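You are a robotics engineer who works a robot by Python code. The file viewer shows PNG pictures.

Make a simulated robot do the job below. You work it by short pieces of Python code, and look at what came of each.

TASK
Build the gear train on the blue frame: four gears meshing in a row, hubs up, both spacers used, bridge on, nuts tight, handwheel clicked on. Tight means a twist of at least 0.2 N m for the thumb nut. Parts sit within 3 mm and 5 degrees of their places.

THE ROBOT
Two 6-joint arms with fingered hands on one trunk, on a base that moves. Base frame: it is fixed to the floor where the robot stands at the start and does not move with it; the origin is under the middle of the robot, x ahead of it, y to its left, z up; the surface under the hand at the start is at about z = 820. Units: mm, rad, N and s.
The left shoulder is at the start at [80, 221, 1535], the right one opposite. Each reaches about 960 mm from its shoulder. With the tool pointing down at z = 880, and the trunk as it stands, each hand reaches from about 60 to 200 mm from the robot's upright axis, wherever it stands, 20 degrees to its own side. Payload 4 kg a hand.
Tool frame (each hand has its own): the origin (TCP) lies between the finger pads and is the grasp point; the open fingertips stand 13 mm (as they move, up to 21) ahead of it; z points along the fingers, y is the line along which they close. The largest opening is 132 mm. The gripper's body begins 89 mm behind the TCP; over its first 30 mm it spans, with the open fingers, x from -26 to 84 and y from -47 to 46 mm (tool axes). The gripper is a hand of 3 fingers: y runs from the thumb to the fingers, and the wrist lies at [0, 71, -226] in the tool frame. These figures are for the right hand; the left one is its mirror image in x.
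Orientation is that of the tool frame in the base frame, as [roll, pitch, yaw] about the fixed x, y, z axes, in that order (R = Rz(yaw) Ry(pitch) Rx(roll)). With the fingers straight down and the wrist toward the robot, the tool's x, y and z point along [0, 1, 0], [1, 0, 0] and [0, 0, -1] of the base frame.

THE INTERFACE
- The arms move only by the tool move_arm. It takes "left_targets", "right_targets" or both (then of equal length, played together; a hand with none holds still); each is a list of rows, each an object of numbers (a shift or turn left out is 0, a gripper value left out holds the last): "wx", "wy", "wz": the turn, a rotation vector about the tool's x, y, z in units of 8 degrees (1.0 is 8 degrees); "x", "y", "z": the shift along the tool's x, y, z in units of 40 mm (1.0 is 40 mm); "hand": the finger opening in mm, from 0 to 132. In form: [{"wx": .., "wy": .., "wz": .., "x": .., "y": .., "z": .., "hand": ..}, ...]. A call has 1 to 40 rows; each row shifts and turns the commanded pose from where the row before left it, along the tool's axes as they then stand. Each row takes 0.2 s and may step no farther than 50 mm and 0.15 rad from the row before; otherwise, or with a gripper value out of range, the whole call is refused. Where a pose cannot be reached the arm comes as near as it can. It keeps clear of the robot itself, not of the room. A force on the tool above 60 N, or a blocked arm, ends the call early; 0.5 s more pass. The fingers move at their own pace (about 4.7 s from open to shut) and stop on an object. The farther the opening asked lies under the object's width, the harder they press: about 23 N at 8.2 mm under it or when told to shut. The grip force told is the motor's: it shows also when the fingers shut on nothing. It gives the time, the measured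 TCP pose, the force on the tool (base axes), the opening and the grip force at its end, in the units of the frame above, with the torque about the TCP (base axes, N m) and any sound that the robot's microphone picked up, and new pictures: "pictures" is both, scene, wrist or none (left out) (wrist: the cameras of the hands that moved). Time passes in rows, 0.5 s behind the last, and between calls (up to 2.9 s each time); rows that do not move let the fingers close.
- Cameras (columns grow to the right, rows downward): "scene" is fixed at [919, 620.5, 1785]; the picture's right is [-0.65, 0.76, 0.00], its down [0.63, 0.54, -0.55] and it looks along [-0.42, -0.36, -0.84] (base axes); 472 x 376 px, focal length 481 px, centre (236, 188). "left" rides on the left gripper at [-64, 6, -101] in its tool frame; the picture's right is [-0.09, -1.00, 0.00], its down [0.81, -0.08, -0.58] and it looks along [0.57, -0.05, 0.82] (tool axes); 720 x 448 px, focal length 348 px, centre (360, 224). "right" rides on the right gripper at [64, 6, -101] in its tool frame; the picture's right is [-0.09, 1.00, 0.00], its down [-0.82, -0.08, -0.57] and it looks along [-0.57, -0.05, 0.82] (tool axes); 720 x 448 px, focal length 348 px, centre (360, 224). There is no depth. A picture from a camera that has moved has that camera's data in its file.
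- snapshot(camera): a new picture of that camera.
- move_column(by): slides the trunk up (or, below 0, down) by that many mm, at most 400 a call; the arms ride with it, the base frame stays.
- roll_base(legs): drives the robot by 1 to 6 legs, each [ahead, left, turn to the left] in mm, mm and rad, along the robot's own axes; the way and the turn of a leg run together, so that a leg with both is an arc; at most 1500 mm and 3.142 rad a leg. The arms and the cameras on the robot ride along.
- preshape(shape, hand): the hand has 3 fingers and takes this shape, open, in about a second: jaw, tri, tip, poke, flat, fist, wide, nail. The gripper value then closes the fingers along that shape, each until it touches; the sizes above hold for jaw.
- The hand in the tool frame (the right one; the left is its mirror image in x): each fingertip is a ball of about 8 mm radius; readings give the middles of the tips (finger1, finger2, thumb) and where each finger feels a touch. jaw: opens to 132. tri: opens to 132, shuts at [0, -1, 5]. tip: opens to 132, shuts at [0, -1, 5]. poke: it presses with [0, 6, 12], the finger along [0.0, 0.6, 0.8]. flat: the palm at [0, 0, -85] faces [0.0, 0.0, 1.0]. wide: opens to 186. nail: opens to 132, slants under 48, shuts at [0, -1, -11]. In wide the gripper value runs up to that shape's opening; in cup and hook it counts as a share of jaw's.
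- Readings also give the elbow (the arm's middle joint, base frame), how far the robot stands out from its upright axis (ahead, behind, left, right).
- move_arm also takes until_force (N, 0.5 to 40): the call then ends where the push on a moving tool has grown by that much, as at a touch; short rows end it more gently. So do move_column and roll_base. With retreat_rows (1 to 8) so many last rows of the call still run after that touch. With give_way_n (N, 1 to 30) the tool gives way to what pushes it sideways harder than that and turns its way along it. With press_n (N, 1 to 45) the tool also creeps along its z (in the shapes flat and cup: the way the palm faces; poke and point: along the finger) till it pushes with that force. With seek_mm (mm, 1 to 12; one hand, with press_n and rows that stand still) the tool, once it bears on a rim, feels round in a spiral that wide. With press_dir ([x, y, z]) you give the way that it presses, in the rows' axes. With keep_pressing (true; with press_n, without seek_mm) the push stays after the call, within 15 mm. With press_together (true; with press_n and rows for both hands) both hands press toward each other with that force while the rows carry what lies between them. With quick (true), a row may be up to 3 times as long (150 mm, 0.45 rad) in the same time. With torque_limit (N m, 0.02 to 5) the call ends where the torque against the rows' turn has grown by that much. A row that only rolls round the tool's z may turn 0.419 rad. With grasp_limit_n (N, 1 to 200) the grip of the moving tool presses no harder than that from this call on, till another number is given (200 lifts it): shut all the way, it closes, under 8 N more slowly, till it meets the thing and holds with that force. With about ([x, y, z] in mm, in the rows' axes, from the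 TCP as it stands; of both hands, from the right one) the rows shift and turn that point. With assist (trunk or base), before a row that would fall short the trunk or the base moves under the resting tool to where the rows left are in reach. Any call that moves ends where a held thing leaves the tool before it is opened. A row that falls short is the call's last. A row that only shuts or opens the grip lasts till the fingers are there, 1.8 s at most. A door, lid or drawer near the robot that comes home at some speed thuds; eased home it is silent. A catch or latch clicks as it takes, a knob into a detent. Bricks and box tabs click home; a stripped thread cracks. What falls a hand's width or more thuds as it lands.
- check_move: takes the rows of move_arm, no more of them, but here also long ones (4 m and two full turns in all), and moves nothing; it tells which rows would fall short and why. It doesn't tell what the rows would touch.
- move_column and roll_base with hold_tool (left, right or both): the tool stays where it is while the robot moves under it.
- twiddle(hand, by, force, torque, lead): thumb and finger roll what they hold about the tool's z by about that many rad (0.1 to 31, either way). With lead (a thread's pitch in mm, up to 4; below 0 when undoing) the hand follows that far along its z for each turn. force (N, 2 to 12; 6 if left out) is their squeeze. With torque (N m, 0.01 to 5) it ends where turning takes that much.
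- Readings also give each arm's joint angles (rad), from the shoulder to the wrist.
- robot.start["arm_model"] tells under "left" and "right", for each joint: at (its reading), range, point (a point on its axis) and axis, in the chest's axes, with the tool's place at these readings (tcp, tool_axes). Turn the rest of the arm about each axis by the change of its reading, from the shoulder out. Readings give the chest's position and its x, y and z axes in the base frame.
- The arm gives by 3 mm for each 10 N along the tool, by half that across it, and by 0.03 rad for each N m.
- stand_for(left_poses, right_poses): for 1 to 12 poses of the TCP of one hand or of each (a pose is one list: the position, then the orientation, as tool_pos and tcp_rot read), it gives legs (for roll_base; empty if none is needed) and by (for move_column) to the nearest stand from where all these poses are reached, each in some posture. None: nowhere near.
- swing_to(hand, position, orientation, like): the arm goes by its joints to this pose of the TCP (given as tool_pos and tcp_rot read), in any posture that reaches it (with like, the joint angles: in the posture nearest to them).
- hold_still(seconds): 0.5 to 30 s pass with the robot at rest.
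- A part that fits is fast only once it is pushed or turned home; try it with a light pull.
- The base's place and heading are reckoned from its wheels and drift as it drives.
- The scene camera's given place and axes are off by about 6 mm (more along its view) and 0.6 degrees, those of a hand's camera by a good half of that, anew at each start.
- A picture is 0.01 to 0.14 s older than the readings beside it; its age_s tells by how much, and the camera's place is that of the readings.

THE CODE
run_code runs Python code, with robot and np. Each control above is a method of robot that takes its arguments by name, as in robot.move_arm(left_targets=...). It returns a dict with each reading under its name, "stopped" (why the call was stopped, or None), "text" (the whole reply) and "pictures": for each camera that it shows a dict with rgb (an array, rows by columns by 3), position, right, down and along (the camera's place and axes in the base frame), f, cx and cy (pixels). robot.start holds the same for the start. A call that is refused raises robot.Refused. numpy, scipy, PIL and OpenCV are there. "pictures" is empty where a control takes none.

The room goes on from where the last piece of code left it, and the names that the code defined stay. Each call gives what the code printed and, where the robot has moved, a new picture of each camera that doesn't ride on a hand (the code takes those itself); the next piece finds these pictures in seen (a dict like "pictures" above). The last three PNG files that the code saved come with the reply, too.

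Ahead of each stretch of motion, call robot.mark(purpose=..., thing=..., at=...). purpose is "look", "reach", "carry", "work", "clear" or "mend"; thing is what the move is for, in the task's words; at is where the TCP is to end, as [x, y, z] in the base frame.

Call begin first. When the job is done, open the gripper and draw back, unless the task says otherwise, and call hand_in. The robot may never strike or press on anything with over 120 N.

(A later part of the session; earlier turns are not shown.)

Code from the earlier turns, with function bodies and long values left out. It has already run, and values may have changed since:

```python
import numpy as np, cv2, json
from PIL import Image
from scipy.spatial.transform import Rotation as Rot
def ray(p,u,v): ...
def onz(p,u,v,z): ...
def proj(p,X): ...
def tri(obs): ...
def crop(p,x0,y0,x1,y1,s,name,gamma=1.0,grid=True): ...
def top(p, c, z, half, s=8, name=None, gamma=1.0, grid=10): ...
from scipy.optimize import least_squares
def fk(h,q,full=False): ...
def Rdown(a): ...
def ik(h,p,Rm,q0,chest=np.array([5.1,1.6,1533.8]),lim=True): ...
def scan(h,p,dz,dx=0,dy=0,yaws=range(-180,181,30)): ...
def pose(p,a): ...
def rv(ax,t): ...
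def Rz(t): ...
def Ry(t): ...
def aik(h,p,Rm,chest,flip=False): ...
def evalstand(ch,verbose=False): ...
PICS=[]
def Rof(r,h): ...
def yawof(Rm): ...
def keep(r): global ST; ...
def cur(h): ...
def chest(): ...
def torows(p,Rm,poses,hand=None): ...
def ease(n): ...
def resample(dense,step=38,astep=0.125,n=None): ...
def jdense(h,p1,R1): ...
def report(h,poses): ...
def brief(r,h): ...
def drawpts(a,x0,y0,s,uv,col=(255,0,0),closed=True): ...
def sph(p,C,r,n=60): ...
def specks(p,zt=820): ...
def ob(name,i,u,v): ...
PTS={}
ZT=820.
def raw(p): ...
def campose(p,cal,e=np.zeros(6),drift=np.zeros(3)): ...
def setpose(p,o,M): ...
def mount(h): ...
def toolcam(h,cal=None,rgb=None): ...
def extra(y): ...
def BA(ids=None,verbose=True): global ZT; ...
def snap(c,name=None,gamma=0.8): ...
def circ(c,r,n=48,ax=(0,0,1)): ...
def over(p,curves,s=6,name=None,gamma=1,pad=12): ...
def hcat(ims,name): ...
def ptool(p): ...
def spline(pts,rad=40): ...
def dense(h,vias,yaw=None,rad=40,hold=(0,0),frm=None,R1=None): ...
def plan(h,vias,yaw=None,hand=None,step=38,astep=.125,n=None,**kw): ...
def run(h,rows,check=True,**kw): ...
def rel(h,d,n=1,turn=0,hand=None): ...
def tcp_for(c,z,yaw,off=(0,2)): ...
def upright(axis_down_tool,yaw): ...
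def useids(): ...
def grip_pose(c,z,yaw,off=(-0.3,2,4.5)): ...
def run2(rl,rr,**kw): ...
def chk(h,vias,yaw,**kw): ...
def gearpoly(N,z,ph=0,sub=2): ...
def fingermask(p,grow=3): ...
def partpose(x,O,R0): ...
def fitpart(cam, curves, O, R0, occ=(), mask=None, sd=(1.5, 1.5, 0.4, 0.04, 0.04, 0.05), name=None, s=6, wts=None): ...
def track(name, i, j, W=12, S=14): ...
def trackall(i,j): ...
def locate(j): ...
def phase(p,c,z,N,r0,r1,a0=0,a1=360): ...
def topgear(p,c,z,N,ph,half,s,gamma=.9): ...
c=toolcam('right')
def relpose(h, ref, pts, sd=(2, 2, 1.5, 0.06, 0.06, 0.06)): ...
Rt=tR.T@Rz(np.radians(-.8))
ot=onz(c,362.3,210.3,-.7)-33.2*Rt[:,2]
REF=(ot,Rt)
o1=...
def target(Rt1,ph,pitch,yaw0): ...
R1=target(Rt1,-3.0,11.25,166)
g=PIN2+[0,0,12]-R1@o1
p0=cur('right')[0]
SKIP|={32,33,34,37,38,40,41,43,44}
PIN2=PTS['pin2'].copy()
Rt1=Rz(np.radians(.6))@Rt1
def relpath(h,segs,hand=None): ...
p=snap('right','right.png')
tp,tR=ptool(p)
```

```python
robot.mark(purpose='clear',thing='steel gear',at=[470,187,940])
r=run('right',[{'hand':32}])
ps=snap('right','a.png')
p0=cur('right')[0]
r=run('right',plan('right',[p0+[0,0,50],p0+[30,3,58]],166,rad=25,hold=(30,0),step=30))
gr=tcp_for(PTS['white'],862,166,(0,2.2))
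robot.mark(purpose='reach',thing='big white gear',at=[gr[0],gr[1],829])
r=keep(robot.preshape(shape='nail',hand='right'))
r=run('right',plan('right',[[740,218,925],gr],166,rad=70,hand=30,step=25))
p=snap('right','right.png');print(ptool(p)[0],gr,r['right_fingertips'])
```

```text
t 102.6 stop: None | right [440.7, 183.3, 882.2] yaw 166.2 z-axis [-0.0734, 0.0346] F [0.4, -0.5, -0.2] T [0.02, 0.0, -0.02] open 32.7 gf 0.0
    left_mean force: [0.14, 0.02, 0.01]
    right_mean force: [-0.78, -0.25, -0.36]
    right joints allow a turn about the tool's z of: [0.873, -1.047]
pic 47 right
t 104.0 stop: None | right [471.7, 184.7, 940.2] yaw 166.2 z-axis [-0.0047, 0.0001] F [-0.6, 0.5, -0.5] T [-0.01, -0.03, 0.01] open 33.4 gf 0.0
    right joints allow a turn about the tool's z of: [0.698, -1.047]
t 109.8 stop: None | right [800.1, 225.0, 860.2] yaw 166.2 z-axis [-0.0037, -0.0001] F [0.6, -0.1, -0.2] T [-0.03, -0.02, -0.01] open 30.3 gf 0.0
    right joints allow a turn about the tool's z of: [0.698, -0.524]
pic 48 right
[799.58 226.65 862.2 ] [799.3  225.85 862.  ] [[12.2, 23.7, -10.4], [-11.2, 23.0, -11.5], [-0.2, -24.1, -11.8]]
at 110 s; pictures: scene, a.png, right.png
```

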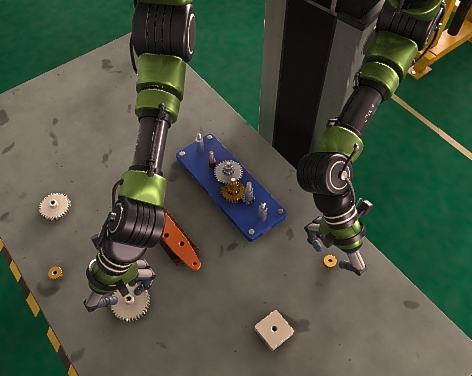

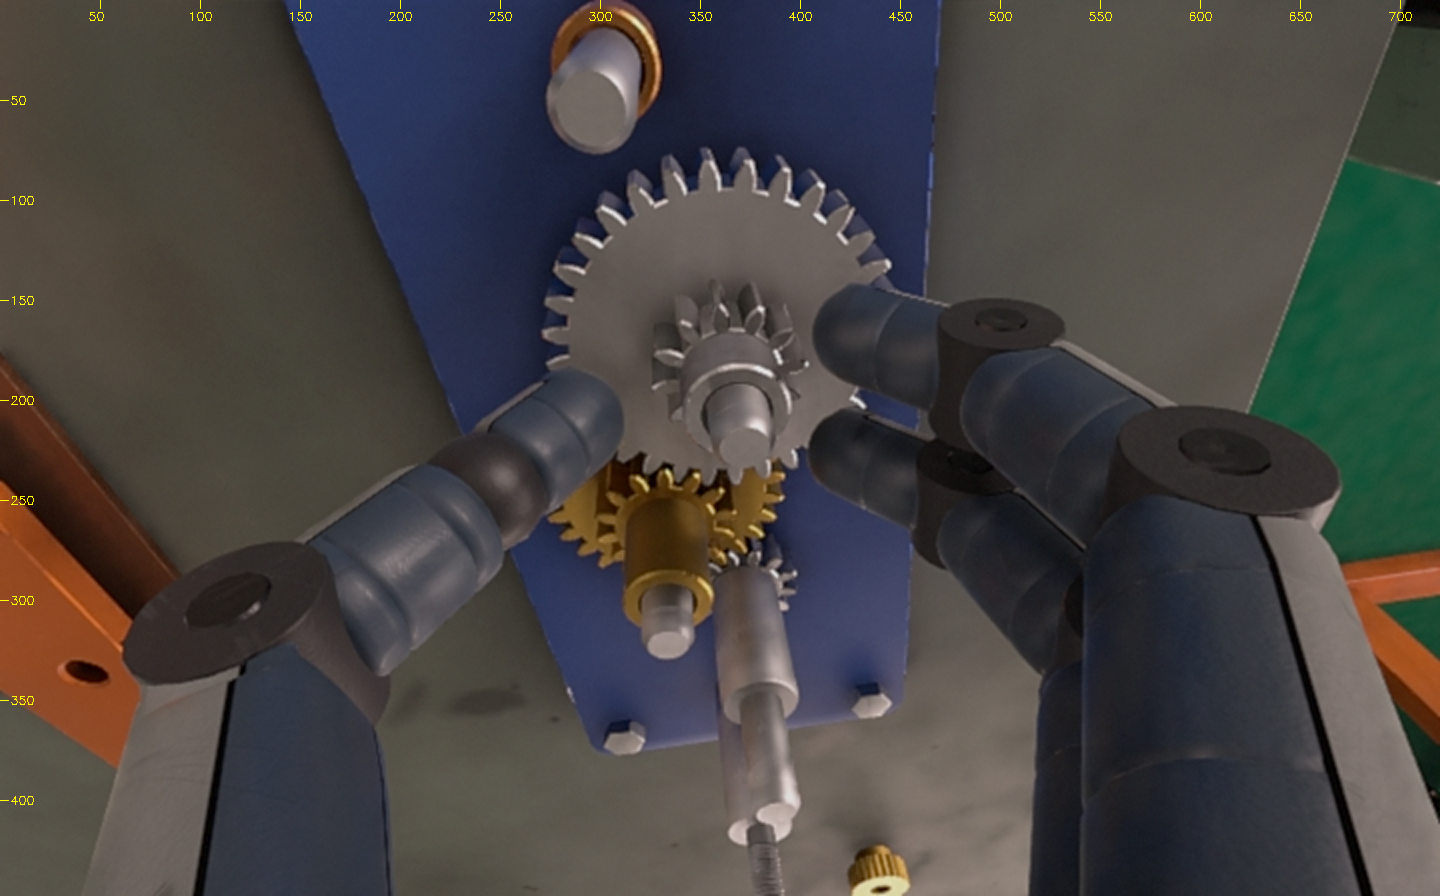

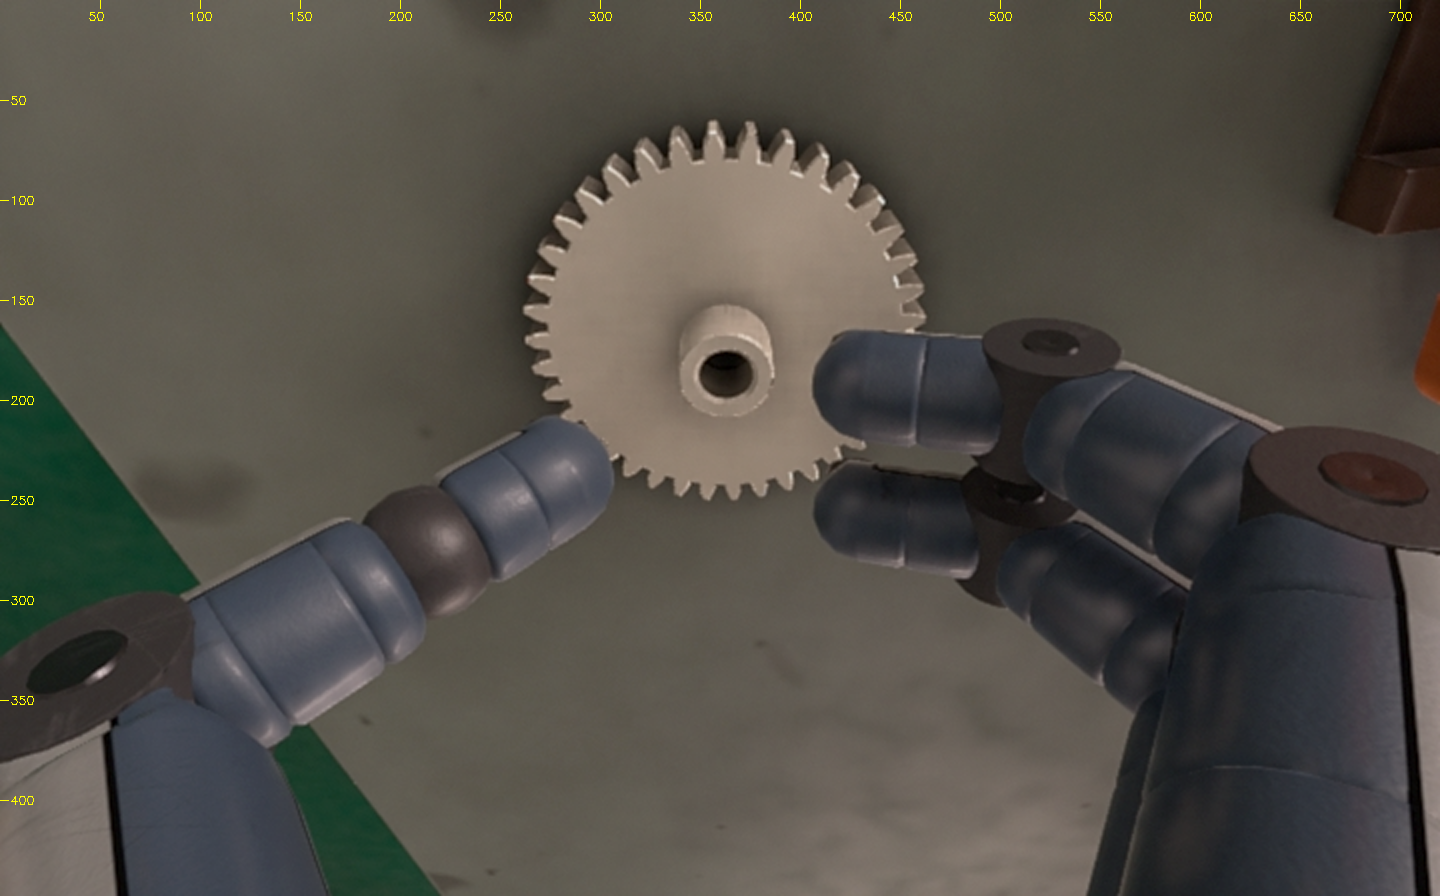

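```python
ob('white',48,363.3,187.8)
for n,u,v in [('pin3',294.8,54.5),('pin2',371.5,223.3),('pin1',333.3,322.3),('bolt4',312.3,371.5),('nut2',440.3,444),('br2',43.5,336)]: ob(n,47,u,v)
SKIP|={46}
y=BA(useids(),verbose=['pin1','pin2','pin3','white'])
PIN2=PTS['pin2'].copy();PIN3=PTS['pin3'].copy();G=PTS['white']
ph=phase(PICS[48],G,ZT+10,38,37,39);print(ph,ptool(PICS[48])[0])
Image.fromarray(topgear(PICS[48],G,ZT+10,38,ph[0],43,11)).save('a.png')
ph2=phase(PICS[47],PIN2,858.3,32,31,33,190,350);print(ph2)
hcat([topgear(PICS[47],PIN2,858.3,32,ph2[0],40,10),topgear(PICS[47],PIN2,869.3,12,49,20,18,.7)],'b.png')
over(PICS[48],[circ([G[0],G[1],ZT+z],r) for z,r in [(22,9),(10,9)]],10,'c.png');
```

```text
left [-0.6   0.94  3.01] [ 0.03  0.45 -0.18] sd [0.2  0.23 0.33]
right [ 0.55 -0.09  5.26] [ 0.31  0.24 -0.07] sd [0.2  0.23 0.34]
scene [-2.16 -2.6   5.3 ] [-0.35  0.08  0.29] sd [2.05 1.82 0.82]
drift [-0.08 -0.79  0.  ] table 821.25 0.38 specks 34 obs 246 rms 0.21
white [797.22 226.53 843.48] {1: 0.3, 6: 1.0, 8: 0.1, 7: 0.3, 9: 0.2, 13: 0.2, 18: 0.2, 48: 4.3}
pin2 [437.23 182.27 892.09] {14: 0.2, 9: 0.5, 16: 0.0, 20: 1.3, 31: 0.4, 23: 0.3, 39: 0.2, 47: 0.3}
pin3 [439.09 132.16 892.21] {14: 0.3, 2: 0.1, 9: 0.0, 16: 0.0, 31: 0.6, 39: 0.4, 45: 0.2, 47: 0.1}
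pin1 [464.46 220.06 891.76] {9: 0.2, 16: 0.1, 31: 1.6, 23: 0.1, 47: 0.3}
(-1.22, 8.9) [798.96 226.13 861.85]
(-3.47, 14.6)
at 110 s; pictures: a.png, b.png, c.png
```

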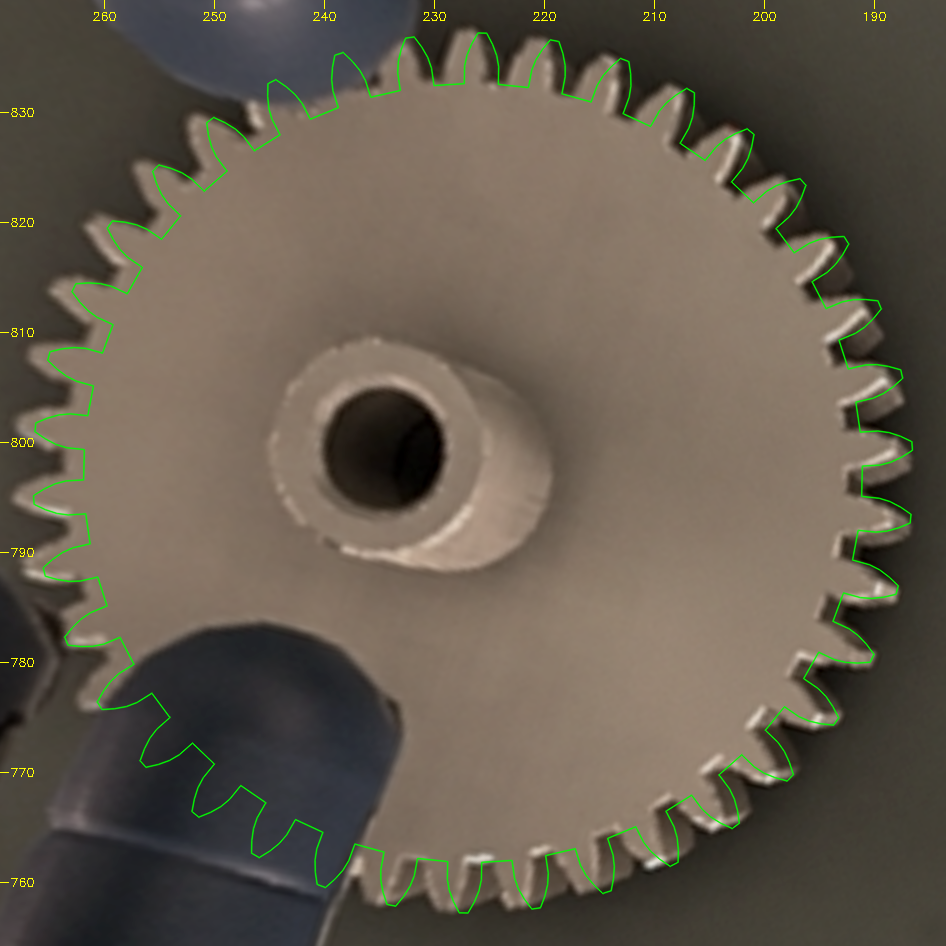

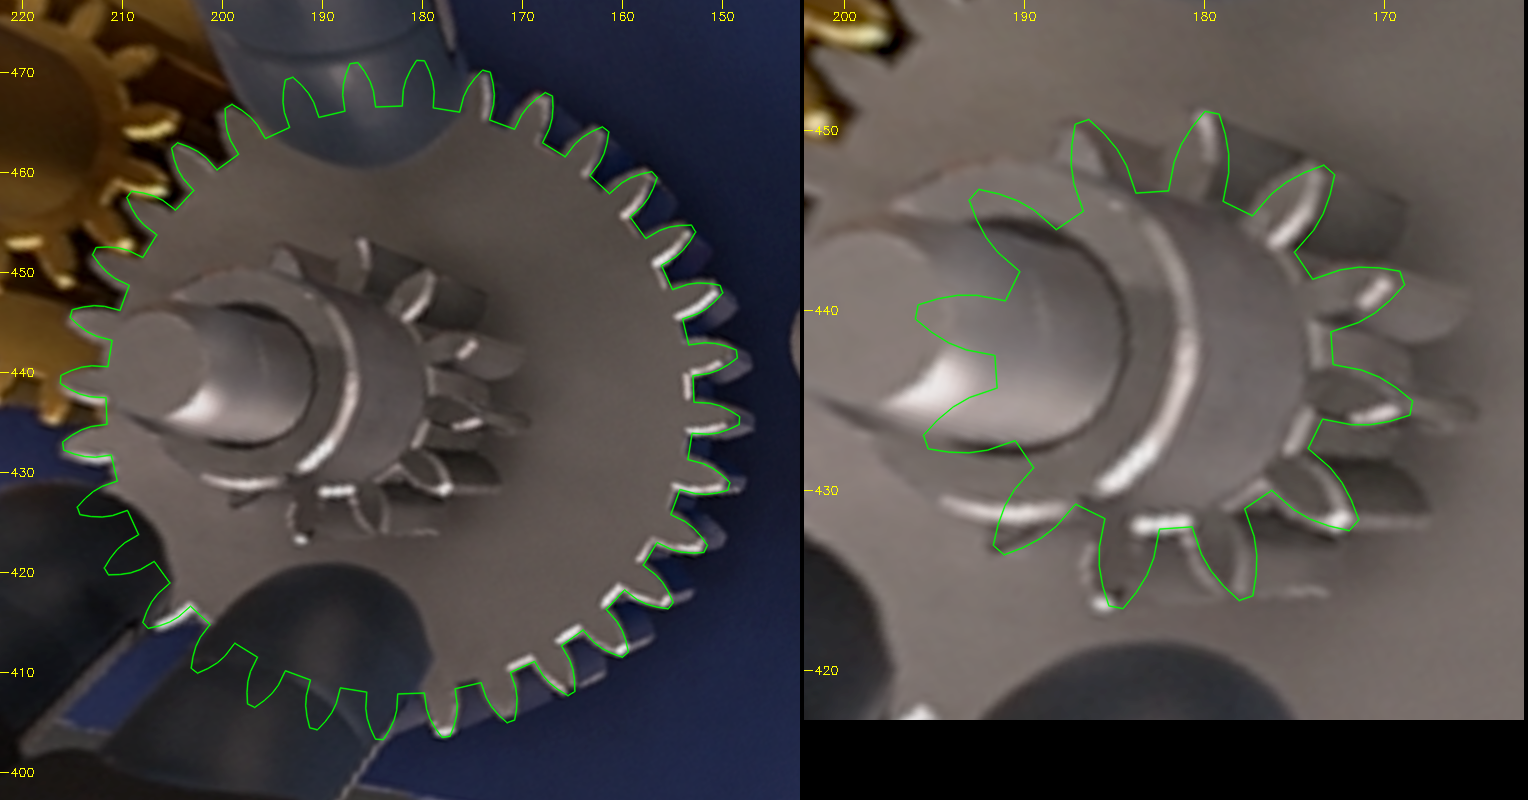

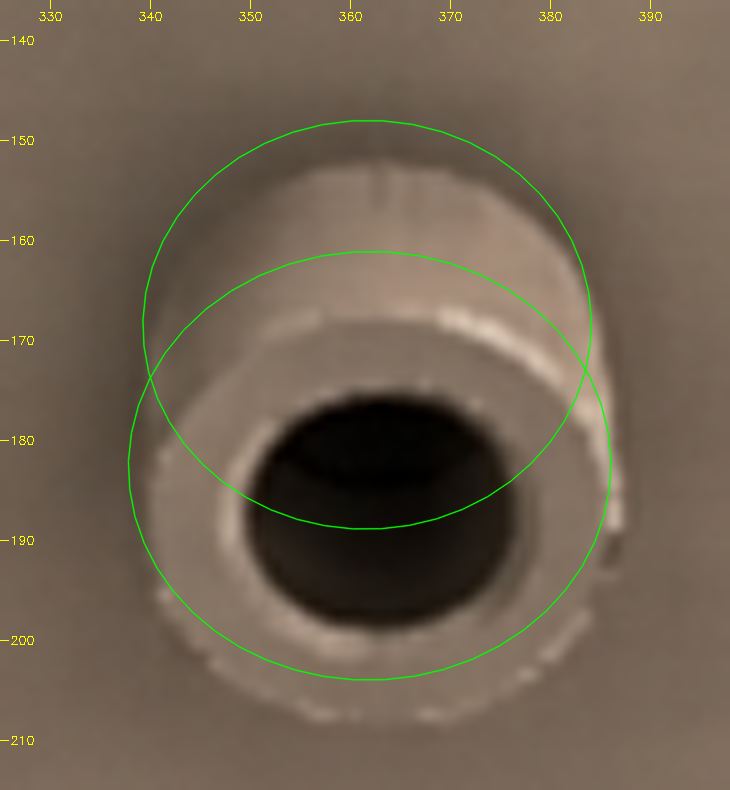

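```python
p=PICS[48];tp,tR=ptool(p);W=onz(p,363.3,187.8,844.2);print(W)
g=tcp_for(W,831,166,(0,2.2))
r=run('right',plan('right',[g+[0,0,18],g],166,step=12,rad=8,frm=(tp,tR)))
r=run('right',[{}]*4,check=False,press_n=3);print(r['right_fingertips'])
p=snap('right','right.png');print(ptool(p)[0],g)
```

```text
[797.19 227.95 844.2 ]
t 111.0 stop: None | right [800.0, 227.4, 830.9] yaw 165.7 z-axis [-0.0037, -0.0001] F [0.2, -0.9, -0.5] T [-0.02, 0.01, -0.01] open 30.3 gf 0.0
    right joints allow a turn about the tool's z of: [0.349, -0.698]
t 112.3 stop: None | right [799.6, 226.3, 827.9] yaw 165.7 z-axis [0.0008, 0.0008] F [0.2, 0.9, 5.1] T [-0.03, -0.09, 0.0] open 30.8 gf 0.0
    left_mean force: [-0.11, 0.02, -0.06]
    right_mean force: [0.42, 0.02, 2.1]
    right_touch: [-, -, [-0.6, -23.3, -1.4]]
    right joints allow a turn about the tool's z of: [0.175, -0.698]
[[12.2, 23.7, -10.4], [-11.2, 23.0, -11.5], [-0.2, -24.1, -11.8]]
pic 49 right
[799.74 227.03 828.64] [799.32 227.42 831.  ]
at 112 s; pictures: scene, right.png
```

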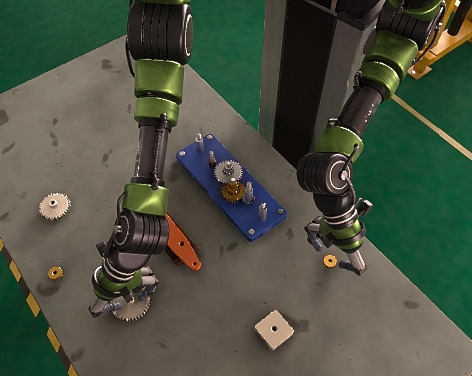

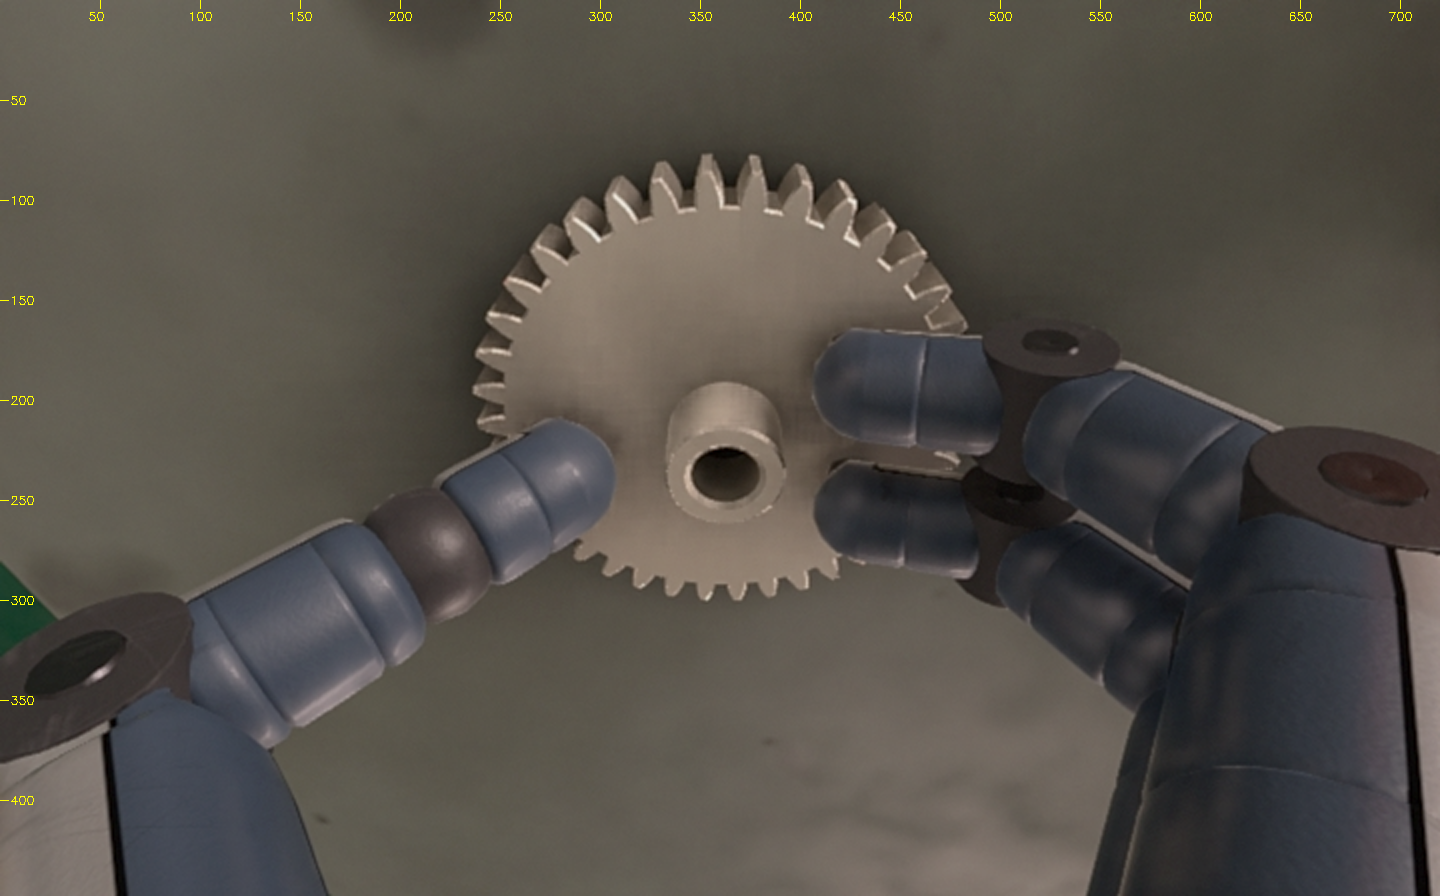

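```python
c=toolcam('right');print(onz(c,363,238.5,-15))
r=run('right',[{'z':-1/40,'hand':0}]+[{'hand':0}]*5,grasp_limit_n=10);print(r['right_fingertips'])
robot.mark(purpose='carry',thing='big white gear',at=[PIN3[0],PIN3[1],868])
if 6<r['right_opening']<14:
    r=run('right',rel('right',[0,0,24],3))
p=snap('right','right.png')
hcat([crop(PICS[i],225,65,495,310,3,None,.9) for i in (49,50)],'a.png')
```

```text
[ -0.27   1.79 -15.  ]
t 113.9 stop: None | right [799.1, 226.4, 827.7] yaw 165.8 z-axis [-0.0069, -0.0003] F [0.2, 0.4, 0.7] T [0.02, 0.06, 0.0] open 11.0 gf 9.7
    left_mean force: [-0.04, -0.11, -0.01]
    right_mean force: [0.31, 0.12, 2.69]
    right_touch: [[7.3, 6.9, -6.2], [-6.9, 8.2, -4.9], [-1.3, -7.9, -12.4]]
    right joints allow a turn about the tool's z of: [0.175, -0.698]
[[11.7, 12.2, -10.8], [-12.2, 13.2, -10.7], [-0.2, -14.2, -12.5]]
t 115.1 stop: None | right [799.3, 226.8, 851.2] yaw 165.8 z-axis [-0.0049, -0.0008] F [0.2, 0.3, -0.6] T [0.0, 0.02, -0.03] open 10.3 gf 10.0
    right_touch: [[7.4, 6.8, -6.3], [-7.2, 7.8, -5.0], [-0.2, -8.4, -9.7]]
    right joints allow a turn about the tool's z of: [0.524, -0.524]
pic 50 right
at 115 s; pictures: scene, right.png, a.png
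```

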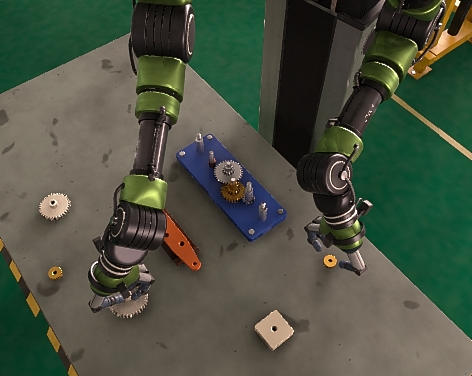

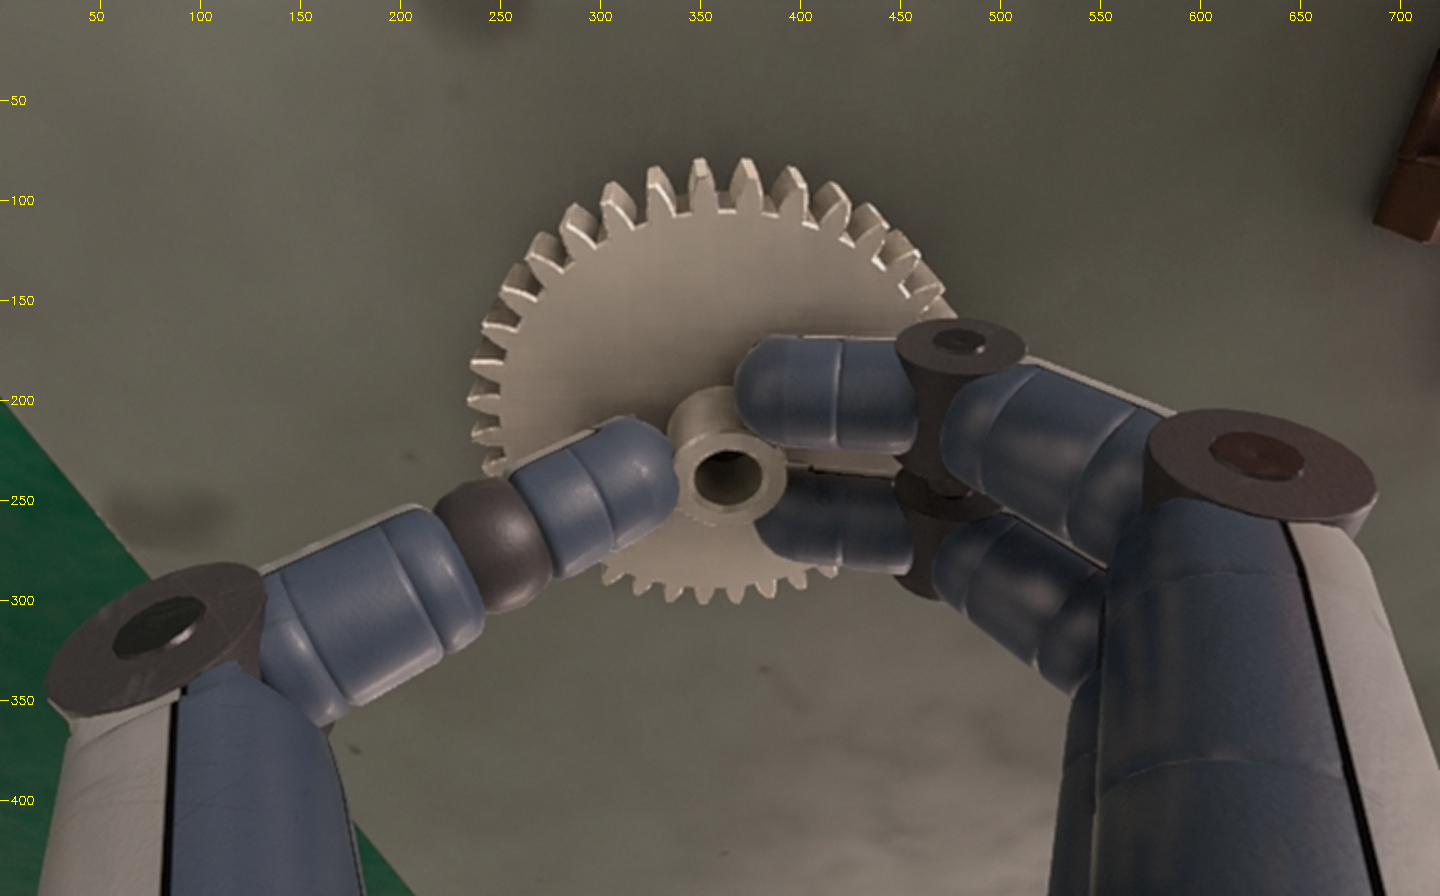

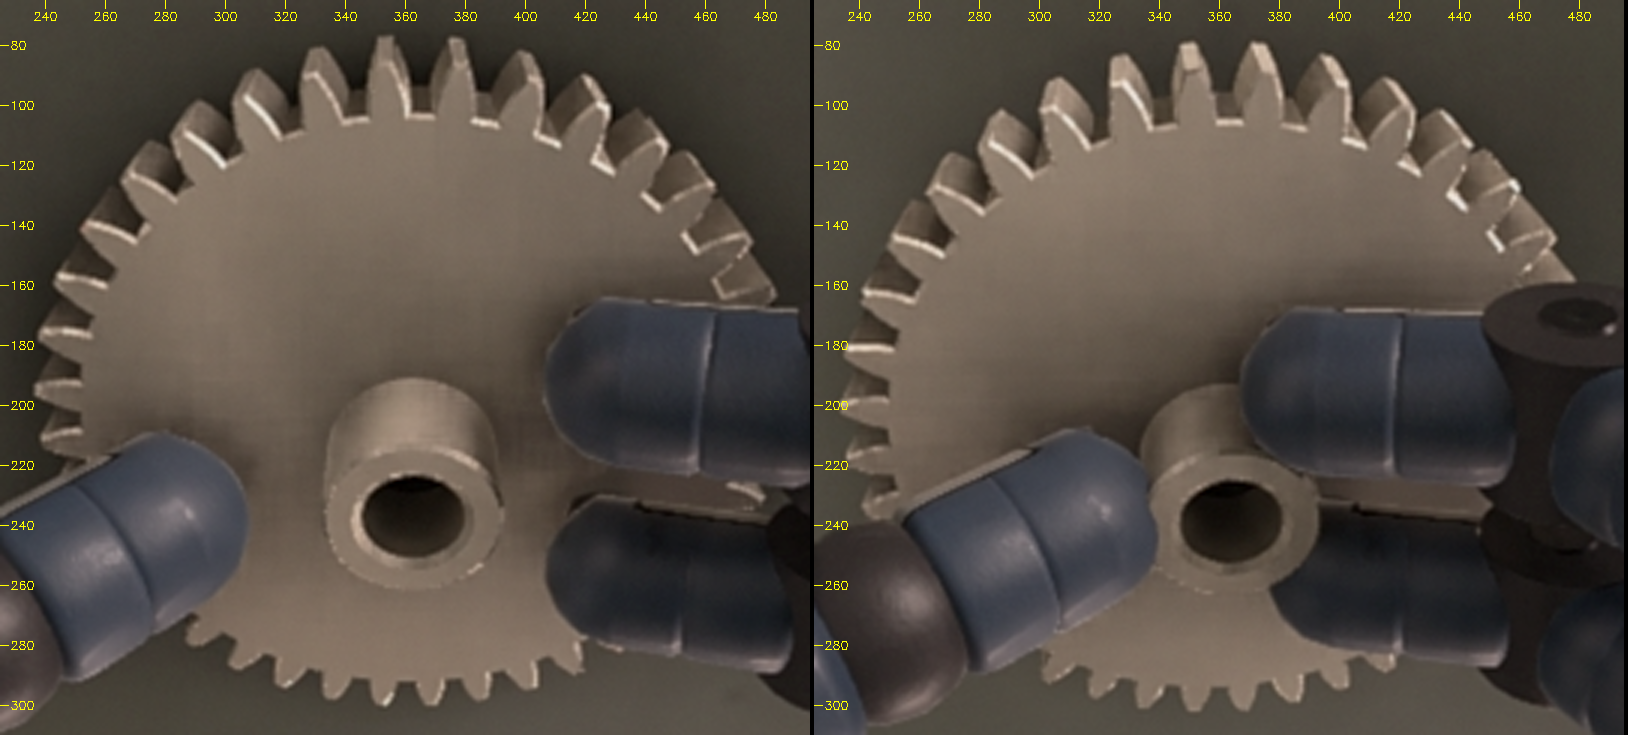

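```python
tp,tR=ptool(PICS[49]);Rt=tR.T@Rz(np.radians(-1.2));ot=onz(c,363,238.5,-15)-22.4*Rt[:,2];REF=(ot,Rt);print(ot,phase(PICS[49],tp+tR@ot,(tp+tR@ot)[2]+10,38,37,39))
o1,Rt1=relpose('right',REF,[(0,(353.7,77),(350.3,79)),(0,(377.3,77.3),(373.3,79)),(10,(236.3,194),(233.5,199.5)),(10,(475.5,145.5),(472.3,145)),(22.4,(363,238.5),(364.3,240)),(10,(353.3,300),(351.3,302)),(10,(369,300),(367.7,301.8)),(10,(365.7,103.3),(363.3,105.7)),(10,(402,294.7),(400,294.7)),(10,(319.3,294.3),(318.3,297.5))])
R1=target(Rt1,91.66,360/38,168);print(o1,yawof(R1),R1[:,2]);g=PIN3+[0,0,15]-R1@o1
p0=cur('right')[0]
r=run('right',plan('right',[p0+[-10,0,70],[520,150,932],g+[0,0,14],g],R1=R1,rad=[55,40,25],hold=(10,15)))
p=snap('right','right.png');print(ptool(p)[0],g)
hcat([crop(PICS[i],225,65,495,310,3,None,.9) for i in (50,51)],'a.png')
```

```text
[-0.26  1.81  7.4 ] (-1.74, 8.5)
moved [-0.45 -0.91 -0.24] [3.19 0.1  0.01] res 0.7756070947042986 sd [0.1  0.06 0.18 0.01 0.   0.  ]
[-0.7   0.74  7.15] 163.8534045689642 [-0.05  0.02 -1.  ]
t 119.3 stop: None | right [439.0, 130.6, 911.1] yaw 163.8 z-axis [-0.0472, 0.0116] F [0.1, -0.1, 0.3] T [0.0, 0.0, 0.0] open 9.9 gf 10.4
    right_touch: [[7.0, 7.7, -5.9], [-6.4, 7.9, -4.6], [-0.1, -7.8, -9.7]]
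    right joints allow a turn about the tool's z of: [0.698, -1.047]
pic 51 right
[438.8  130.38 911.16] [439.98 131.15 914.31]
at 119 s; pictures: scene, right.png, a.png
```

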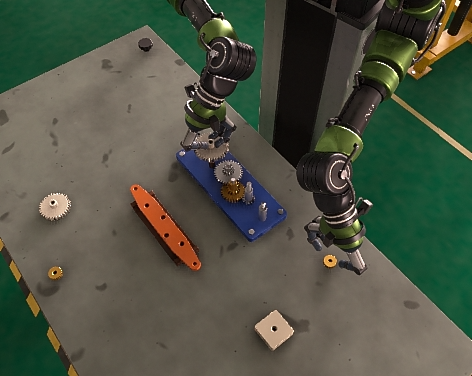

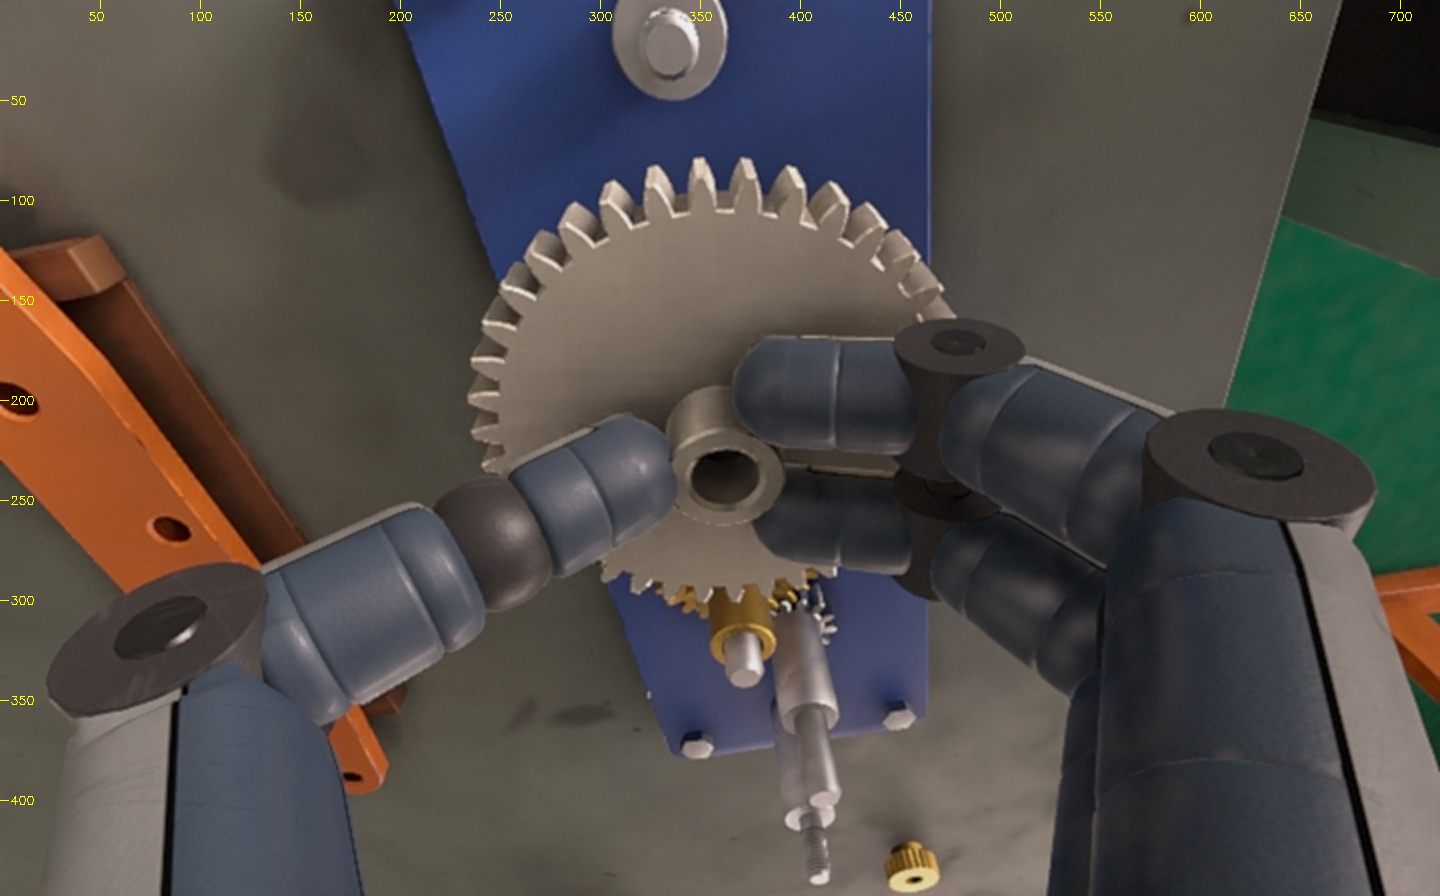

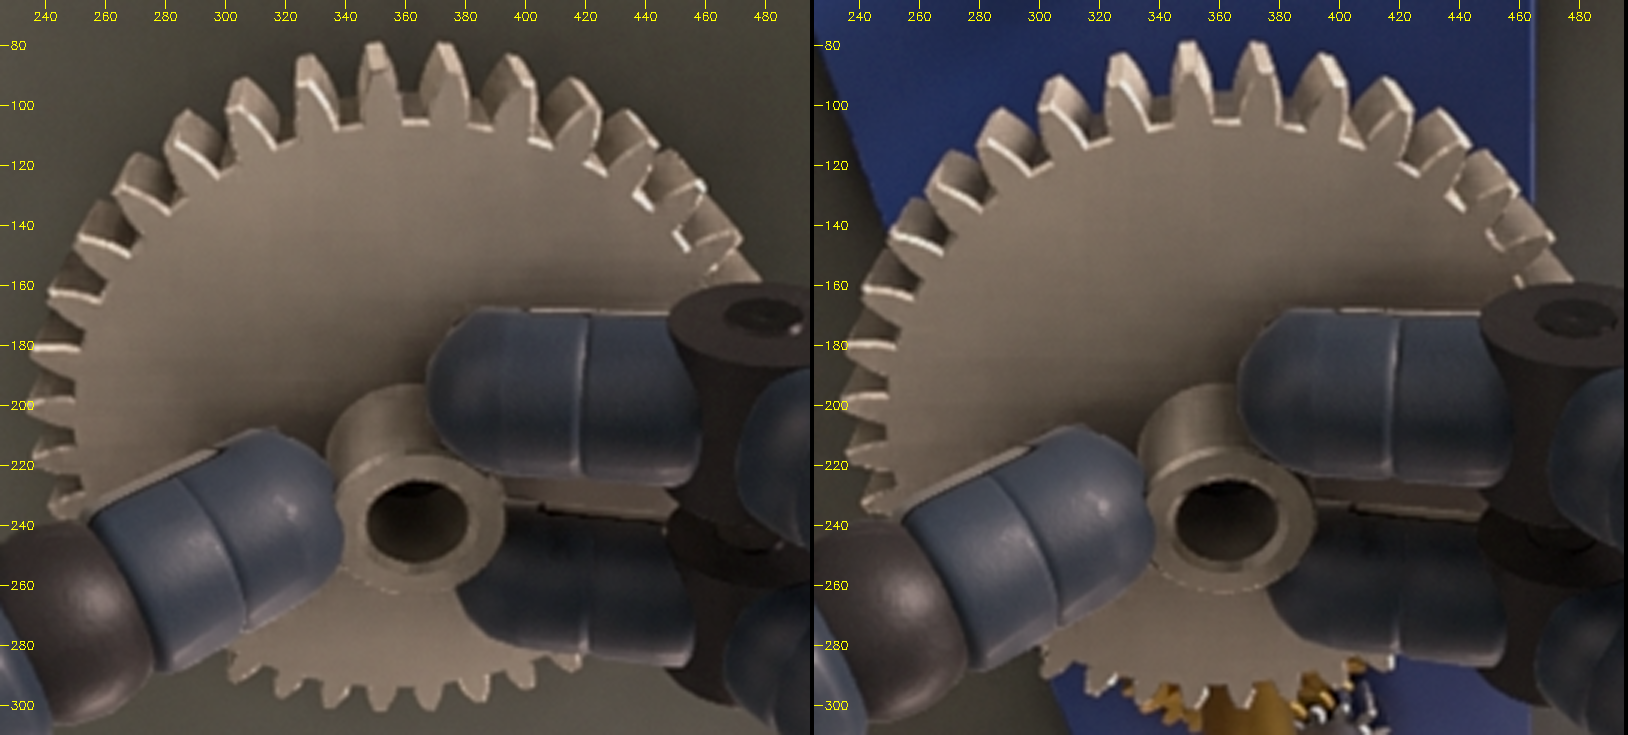

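```python
for n,u,v in [('studR',334,24.3),('pin1',372.3,339.3),('bolt4',348.3,374.7),('studL',409.7,439.3),('nut2',457.3,440),('br3',84.7,264.7),('br0',175.5,388.7)]: ob(n,51,u,v)
tp,tR=locate(51);d=PIN3-(tp+tR@o1);e=np.degrees(Rot.from_matrix(tR@Rt1).as_euler('zxy'));dph=(91.66+.3-e[0]+4.737)%9.474-4.737;print(d,e,dph)
if np.hypot(*d[:2])<4 and d[2]<-8:
    r=run('right',relpath('right',[([d[0],d[1],d[2]+5],2,dph),([0,0,-14],4),([0,0,-11],3),([0,0,-14],6)]),until_force=6)
    p=snap('right','right.png');tp,tR=ptool(p);print(tp+tR@o1)
```

```text
located 7 0.5790466874461799
[  1.23   0.37 -12.12] [-3.15 -0.28 -0.21] 0.3749437921056131
t 122.7 stop: None | right [439.3, 131.6, 867.2] yaw 164.2 z-axis [-0.0482, 0.0115] F [-2.6, -0.7, 0.9] T [0.02, -0.07, 0.0] open 10.9 gf 10.4
    right_touch: [[6.7, 6.5, -4.8], [-6.5, 7.4, -4.7], [-1.4, -8.5, -9.3]]
    right joints allow a turn about the tool's z of: [1.047, -1.047]
pic 52 right
[437.57 133.01 860.82]
at 123 s; pictures: scene, right.png
```

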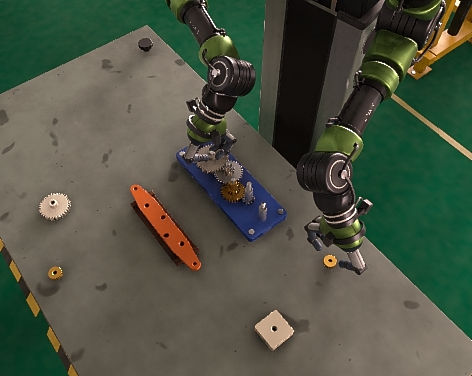

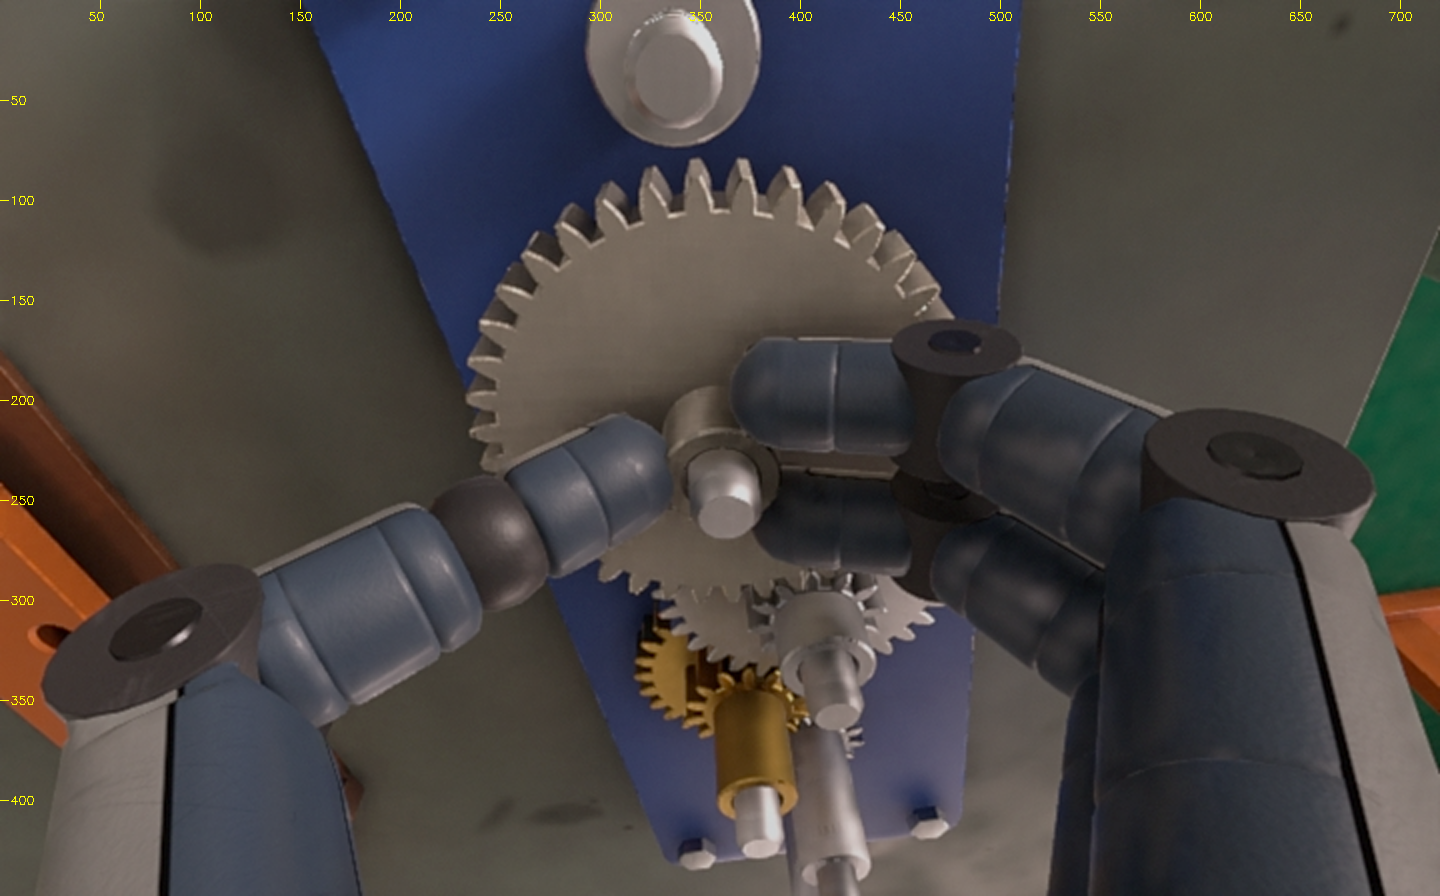

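```python
robot.mark(purpose='clear',thing='big white gear',at=[470,135,935])
r=run('right',[{'hand':30}])
ps=snap('right','a.png')
p0=cur('right')[0]
r=run('right',plan('right',[p0+[0,0,60],p0+[30,4,70]],166,rad=25,hold=(30,0),step=30))
BC=(PTS['br0']+PTS['br5'])/2
gr=tcp_for(BC,880,168.1,(0,-.5))
robot.mark(purpose='reach',thing='bridge',at=[gr[0],gr[1],842])
r=keep(robot.preshape(shape='tip',hand='right'))
r=run('right',plan('right',[[610,155,925],gr],168.1,rad=50,hand=62,step=20))
p=snap('right','right.png');print(ptool(p)[0],gr,r['right_fingertips'],r['left_fingertips'])
```

```text
t 124.1 stop: None | right [440.1, 132.4, 867.3] yaw 164.3 z-axis [-0.0502, 0.012] F [-0.2, 0.3, 0.7] T [-0.01, 0.01, 0.0] open 30.6 gf 0.1
    left_mean force: [0.03, -0.23, 0.0]
    right_mean force: [-0.73, -0.54, 0.2]
    right_touch: [-, -, [-1.8, -23.4, -2.3]]
    right joints allow a turn about the tool's z of: [1.047, -1.047]
pic 53 right
t 125.5 stop: None | right [470.9, 136.4, 938.0] yaw 165.9 z-axis [0.0023, 0.0066] F [0.3, 0.4, -0.3] T [0.0, -0.02, 0.01] open 30.1 gf 0.0
    right joints allow a turn about the tool's z of: [0.698, -0.873]
t 130.3 stop: None | right [628.0, 158.2, 878.8] yaw 167.8 z-axis [-0.003, -0.0014] F [-0.8, 0.2, 0.9] T [-0.01, -0.01, 0.0] open 61.8 gf 0.0
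    right joints allow a turn about the tool's z of: [1.571, -0.524]
pic 54 right
[626.83 158.   879.  ] [629.25 158.4  880.  ] [[12.6, 39.3, 5.4], [-11.6, 39.5, 4.0], [-0.5, -39.9, 3.4]] [[-11.9, 28.5, -11.2], [12.1, 28.9, -11.4], [-0.2, -29.7, -12.1]]
at 130 s; pictures: scene, a.png, right.png
```

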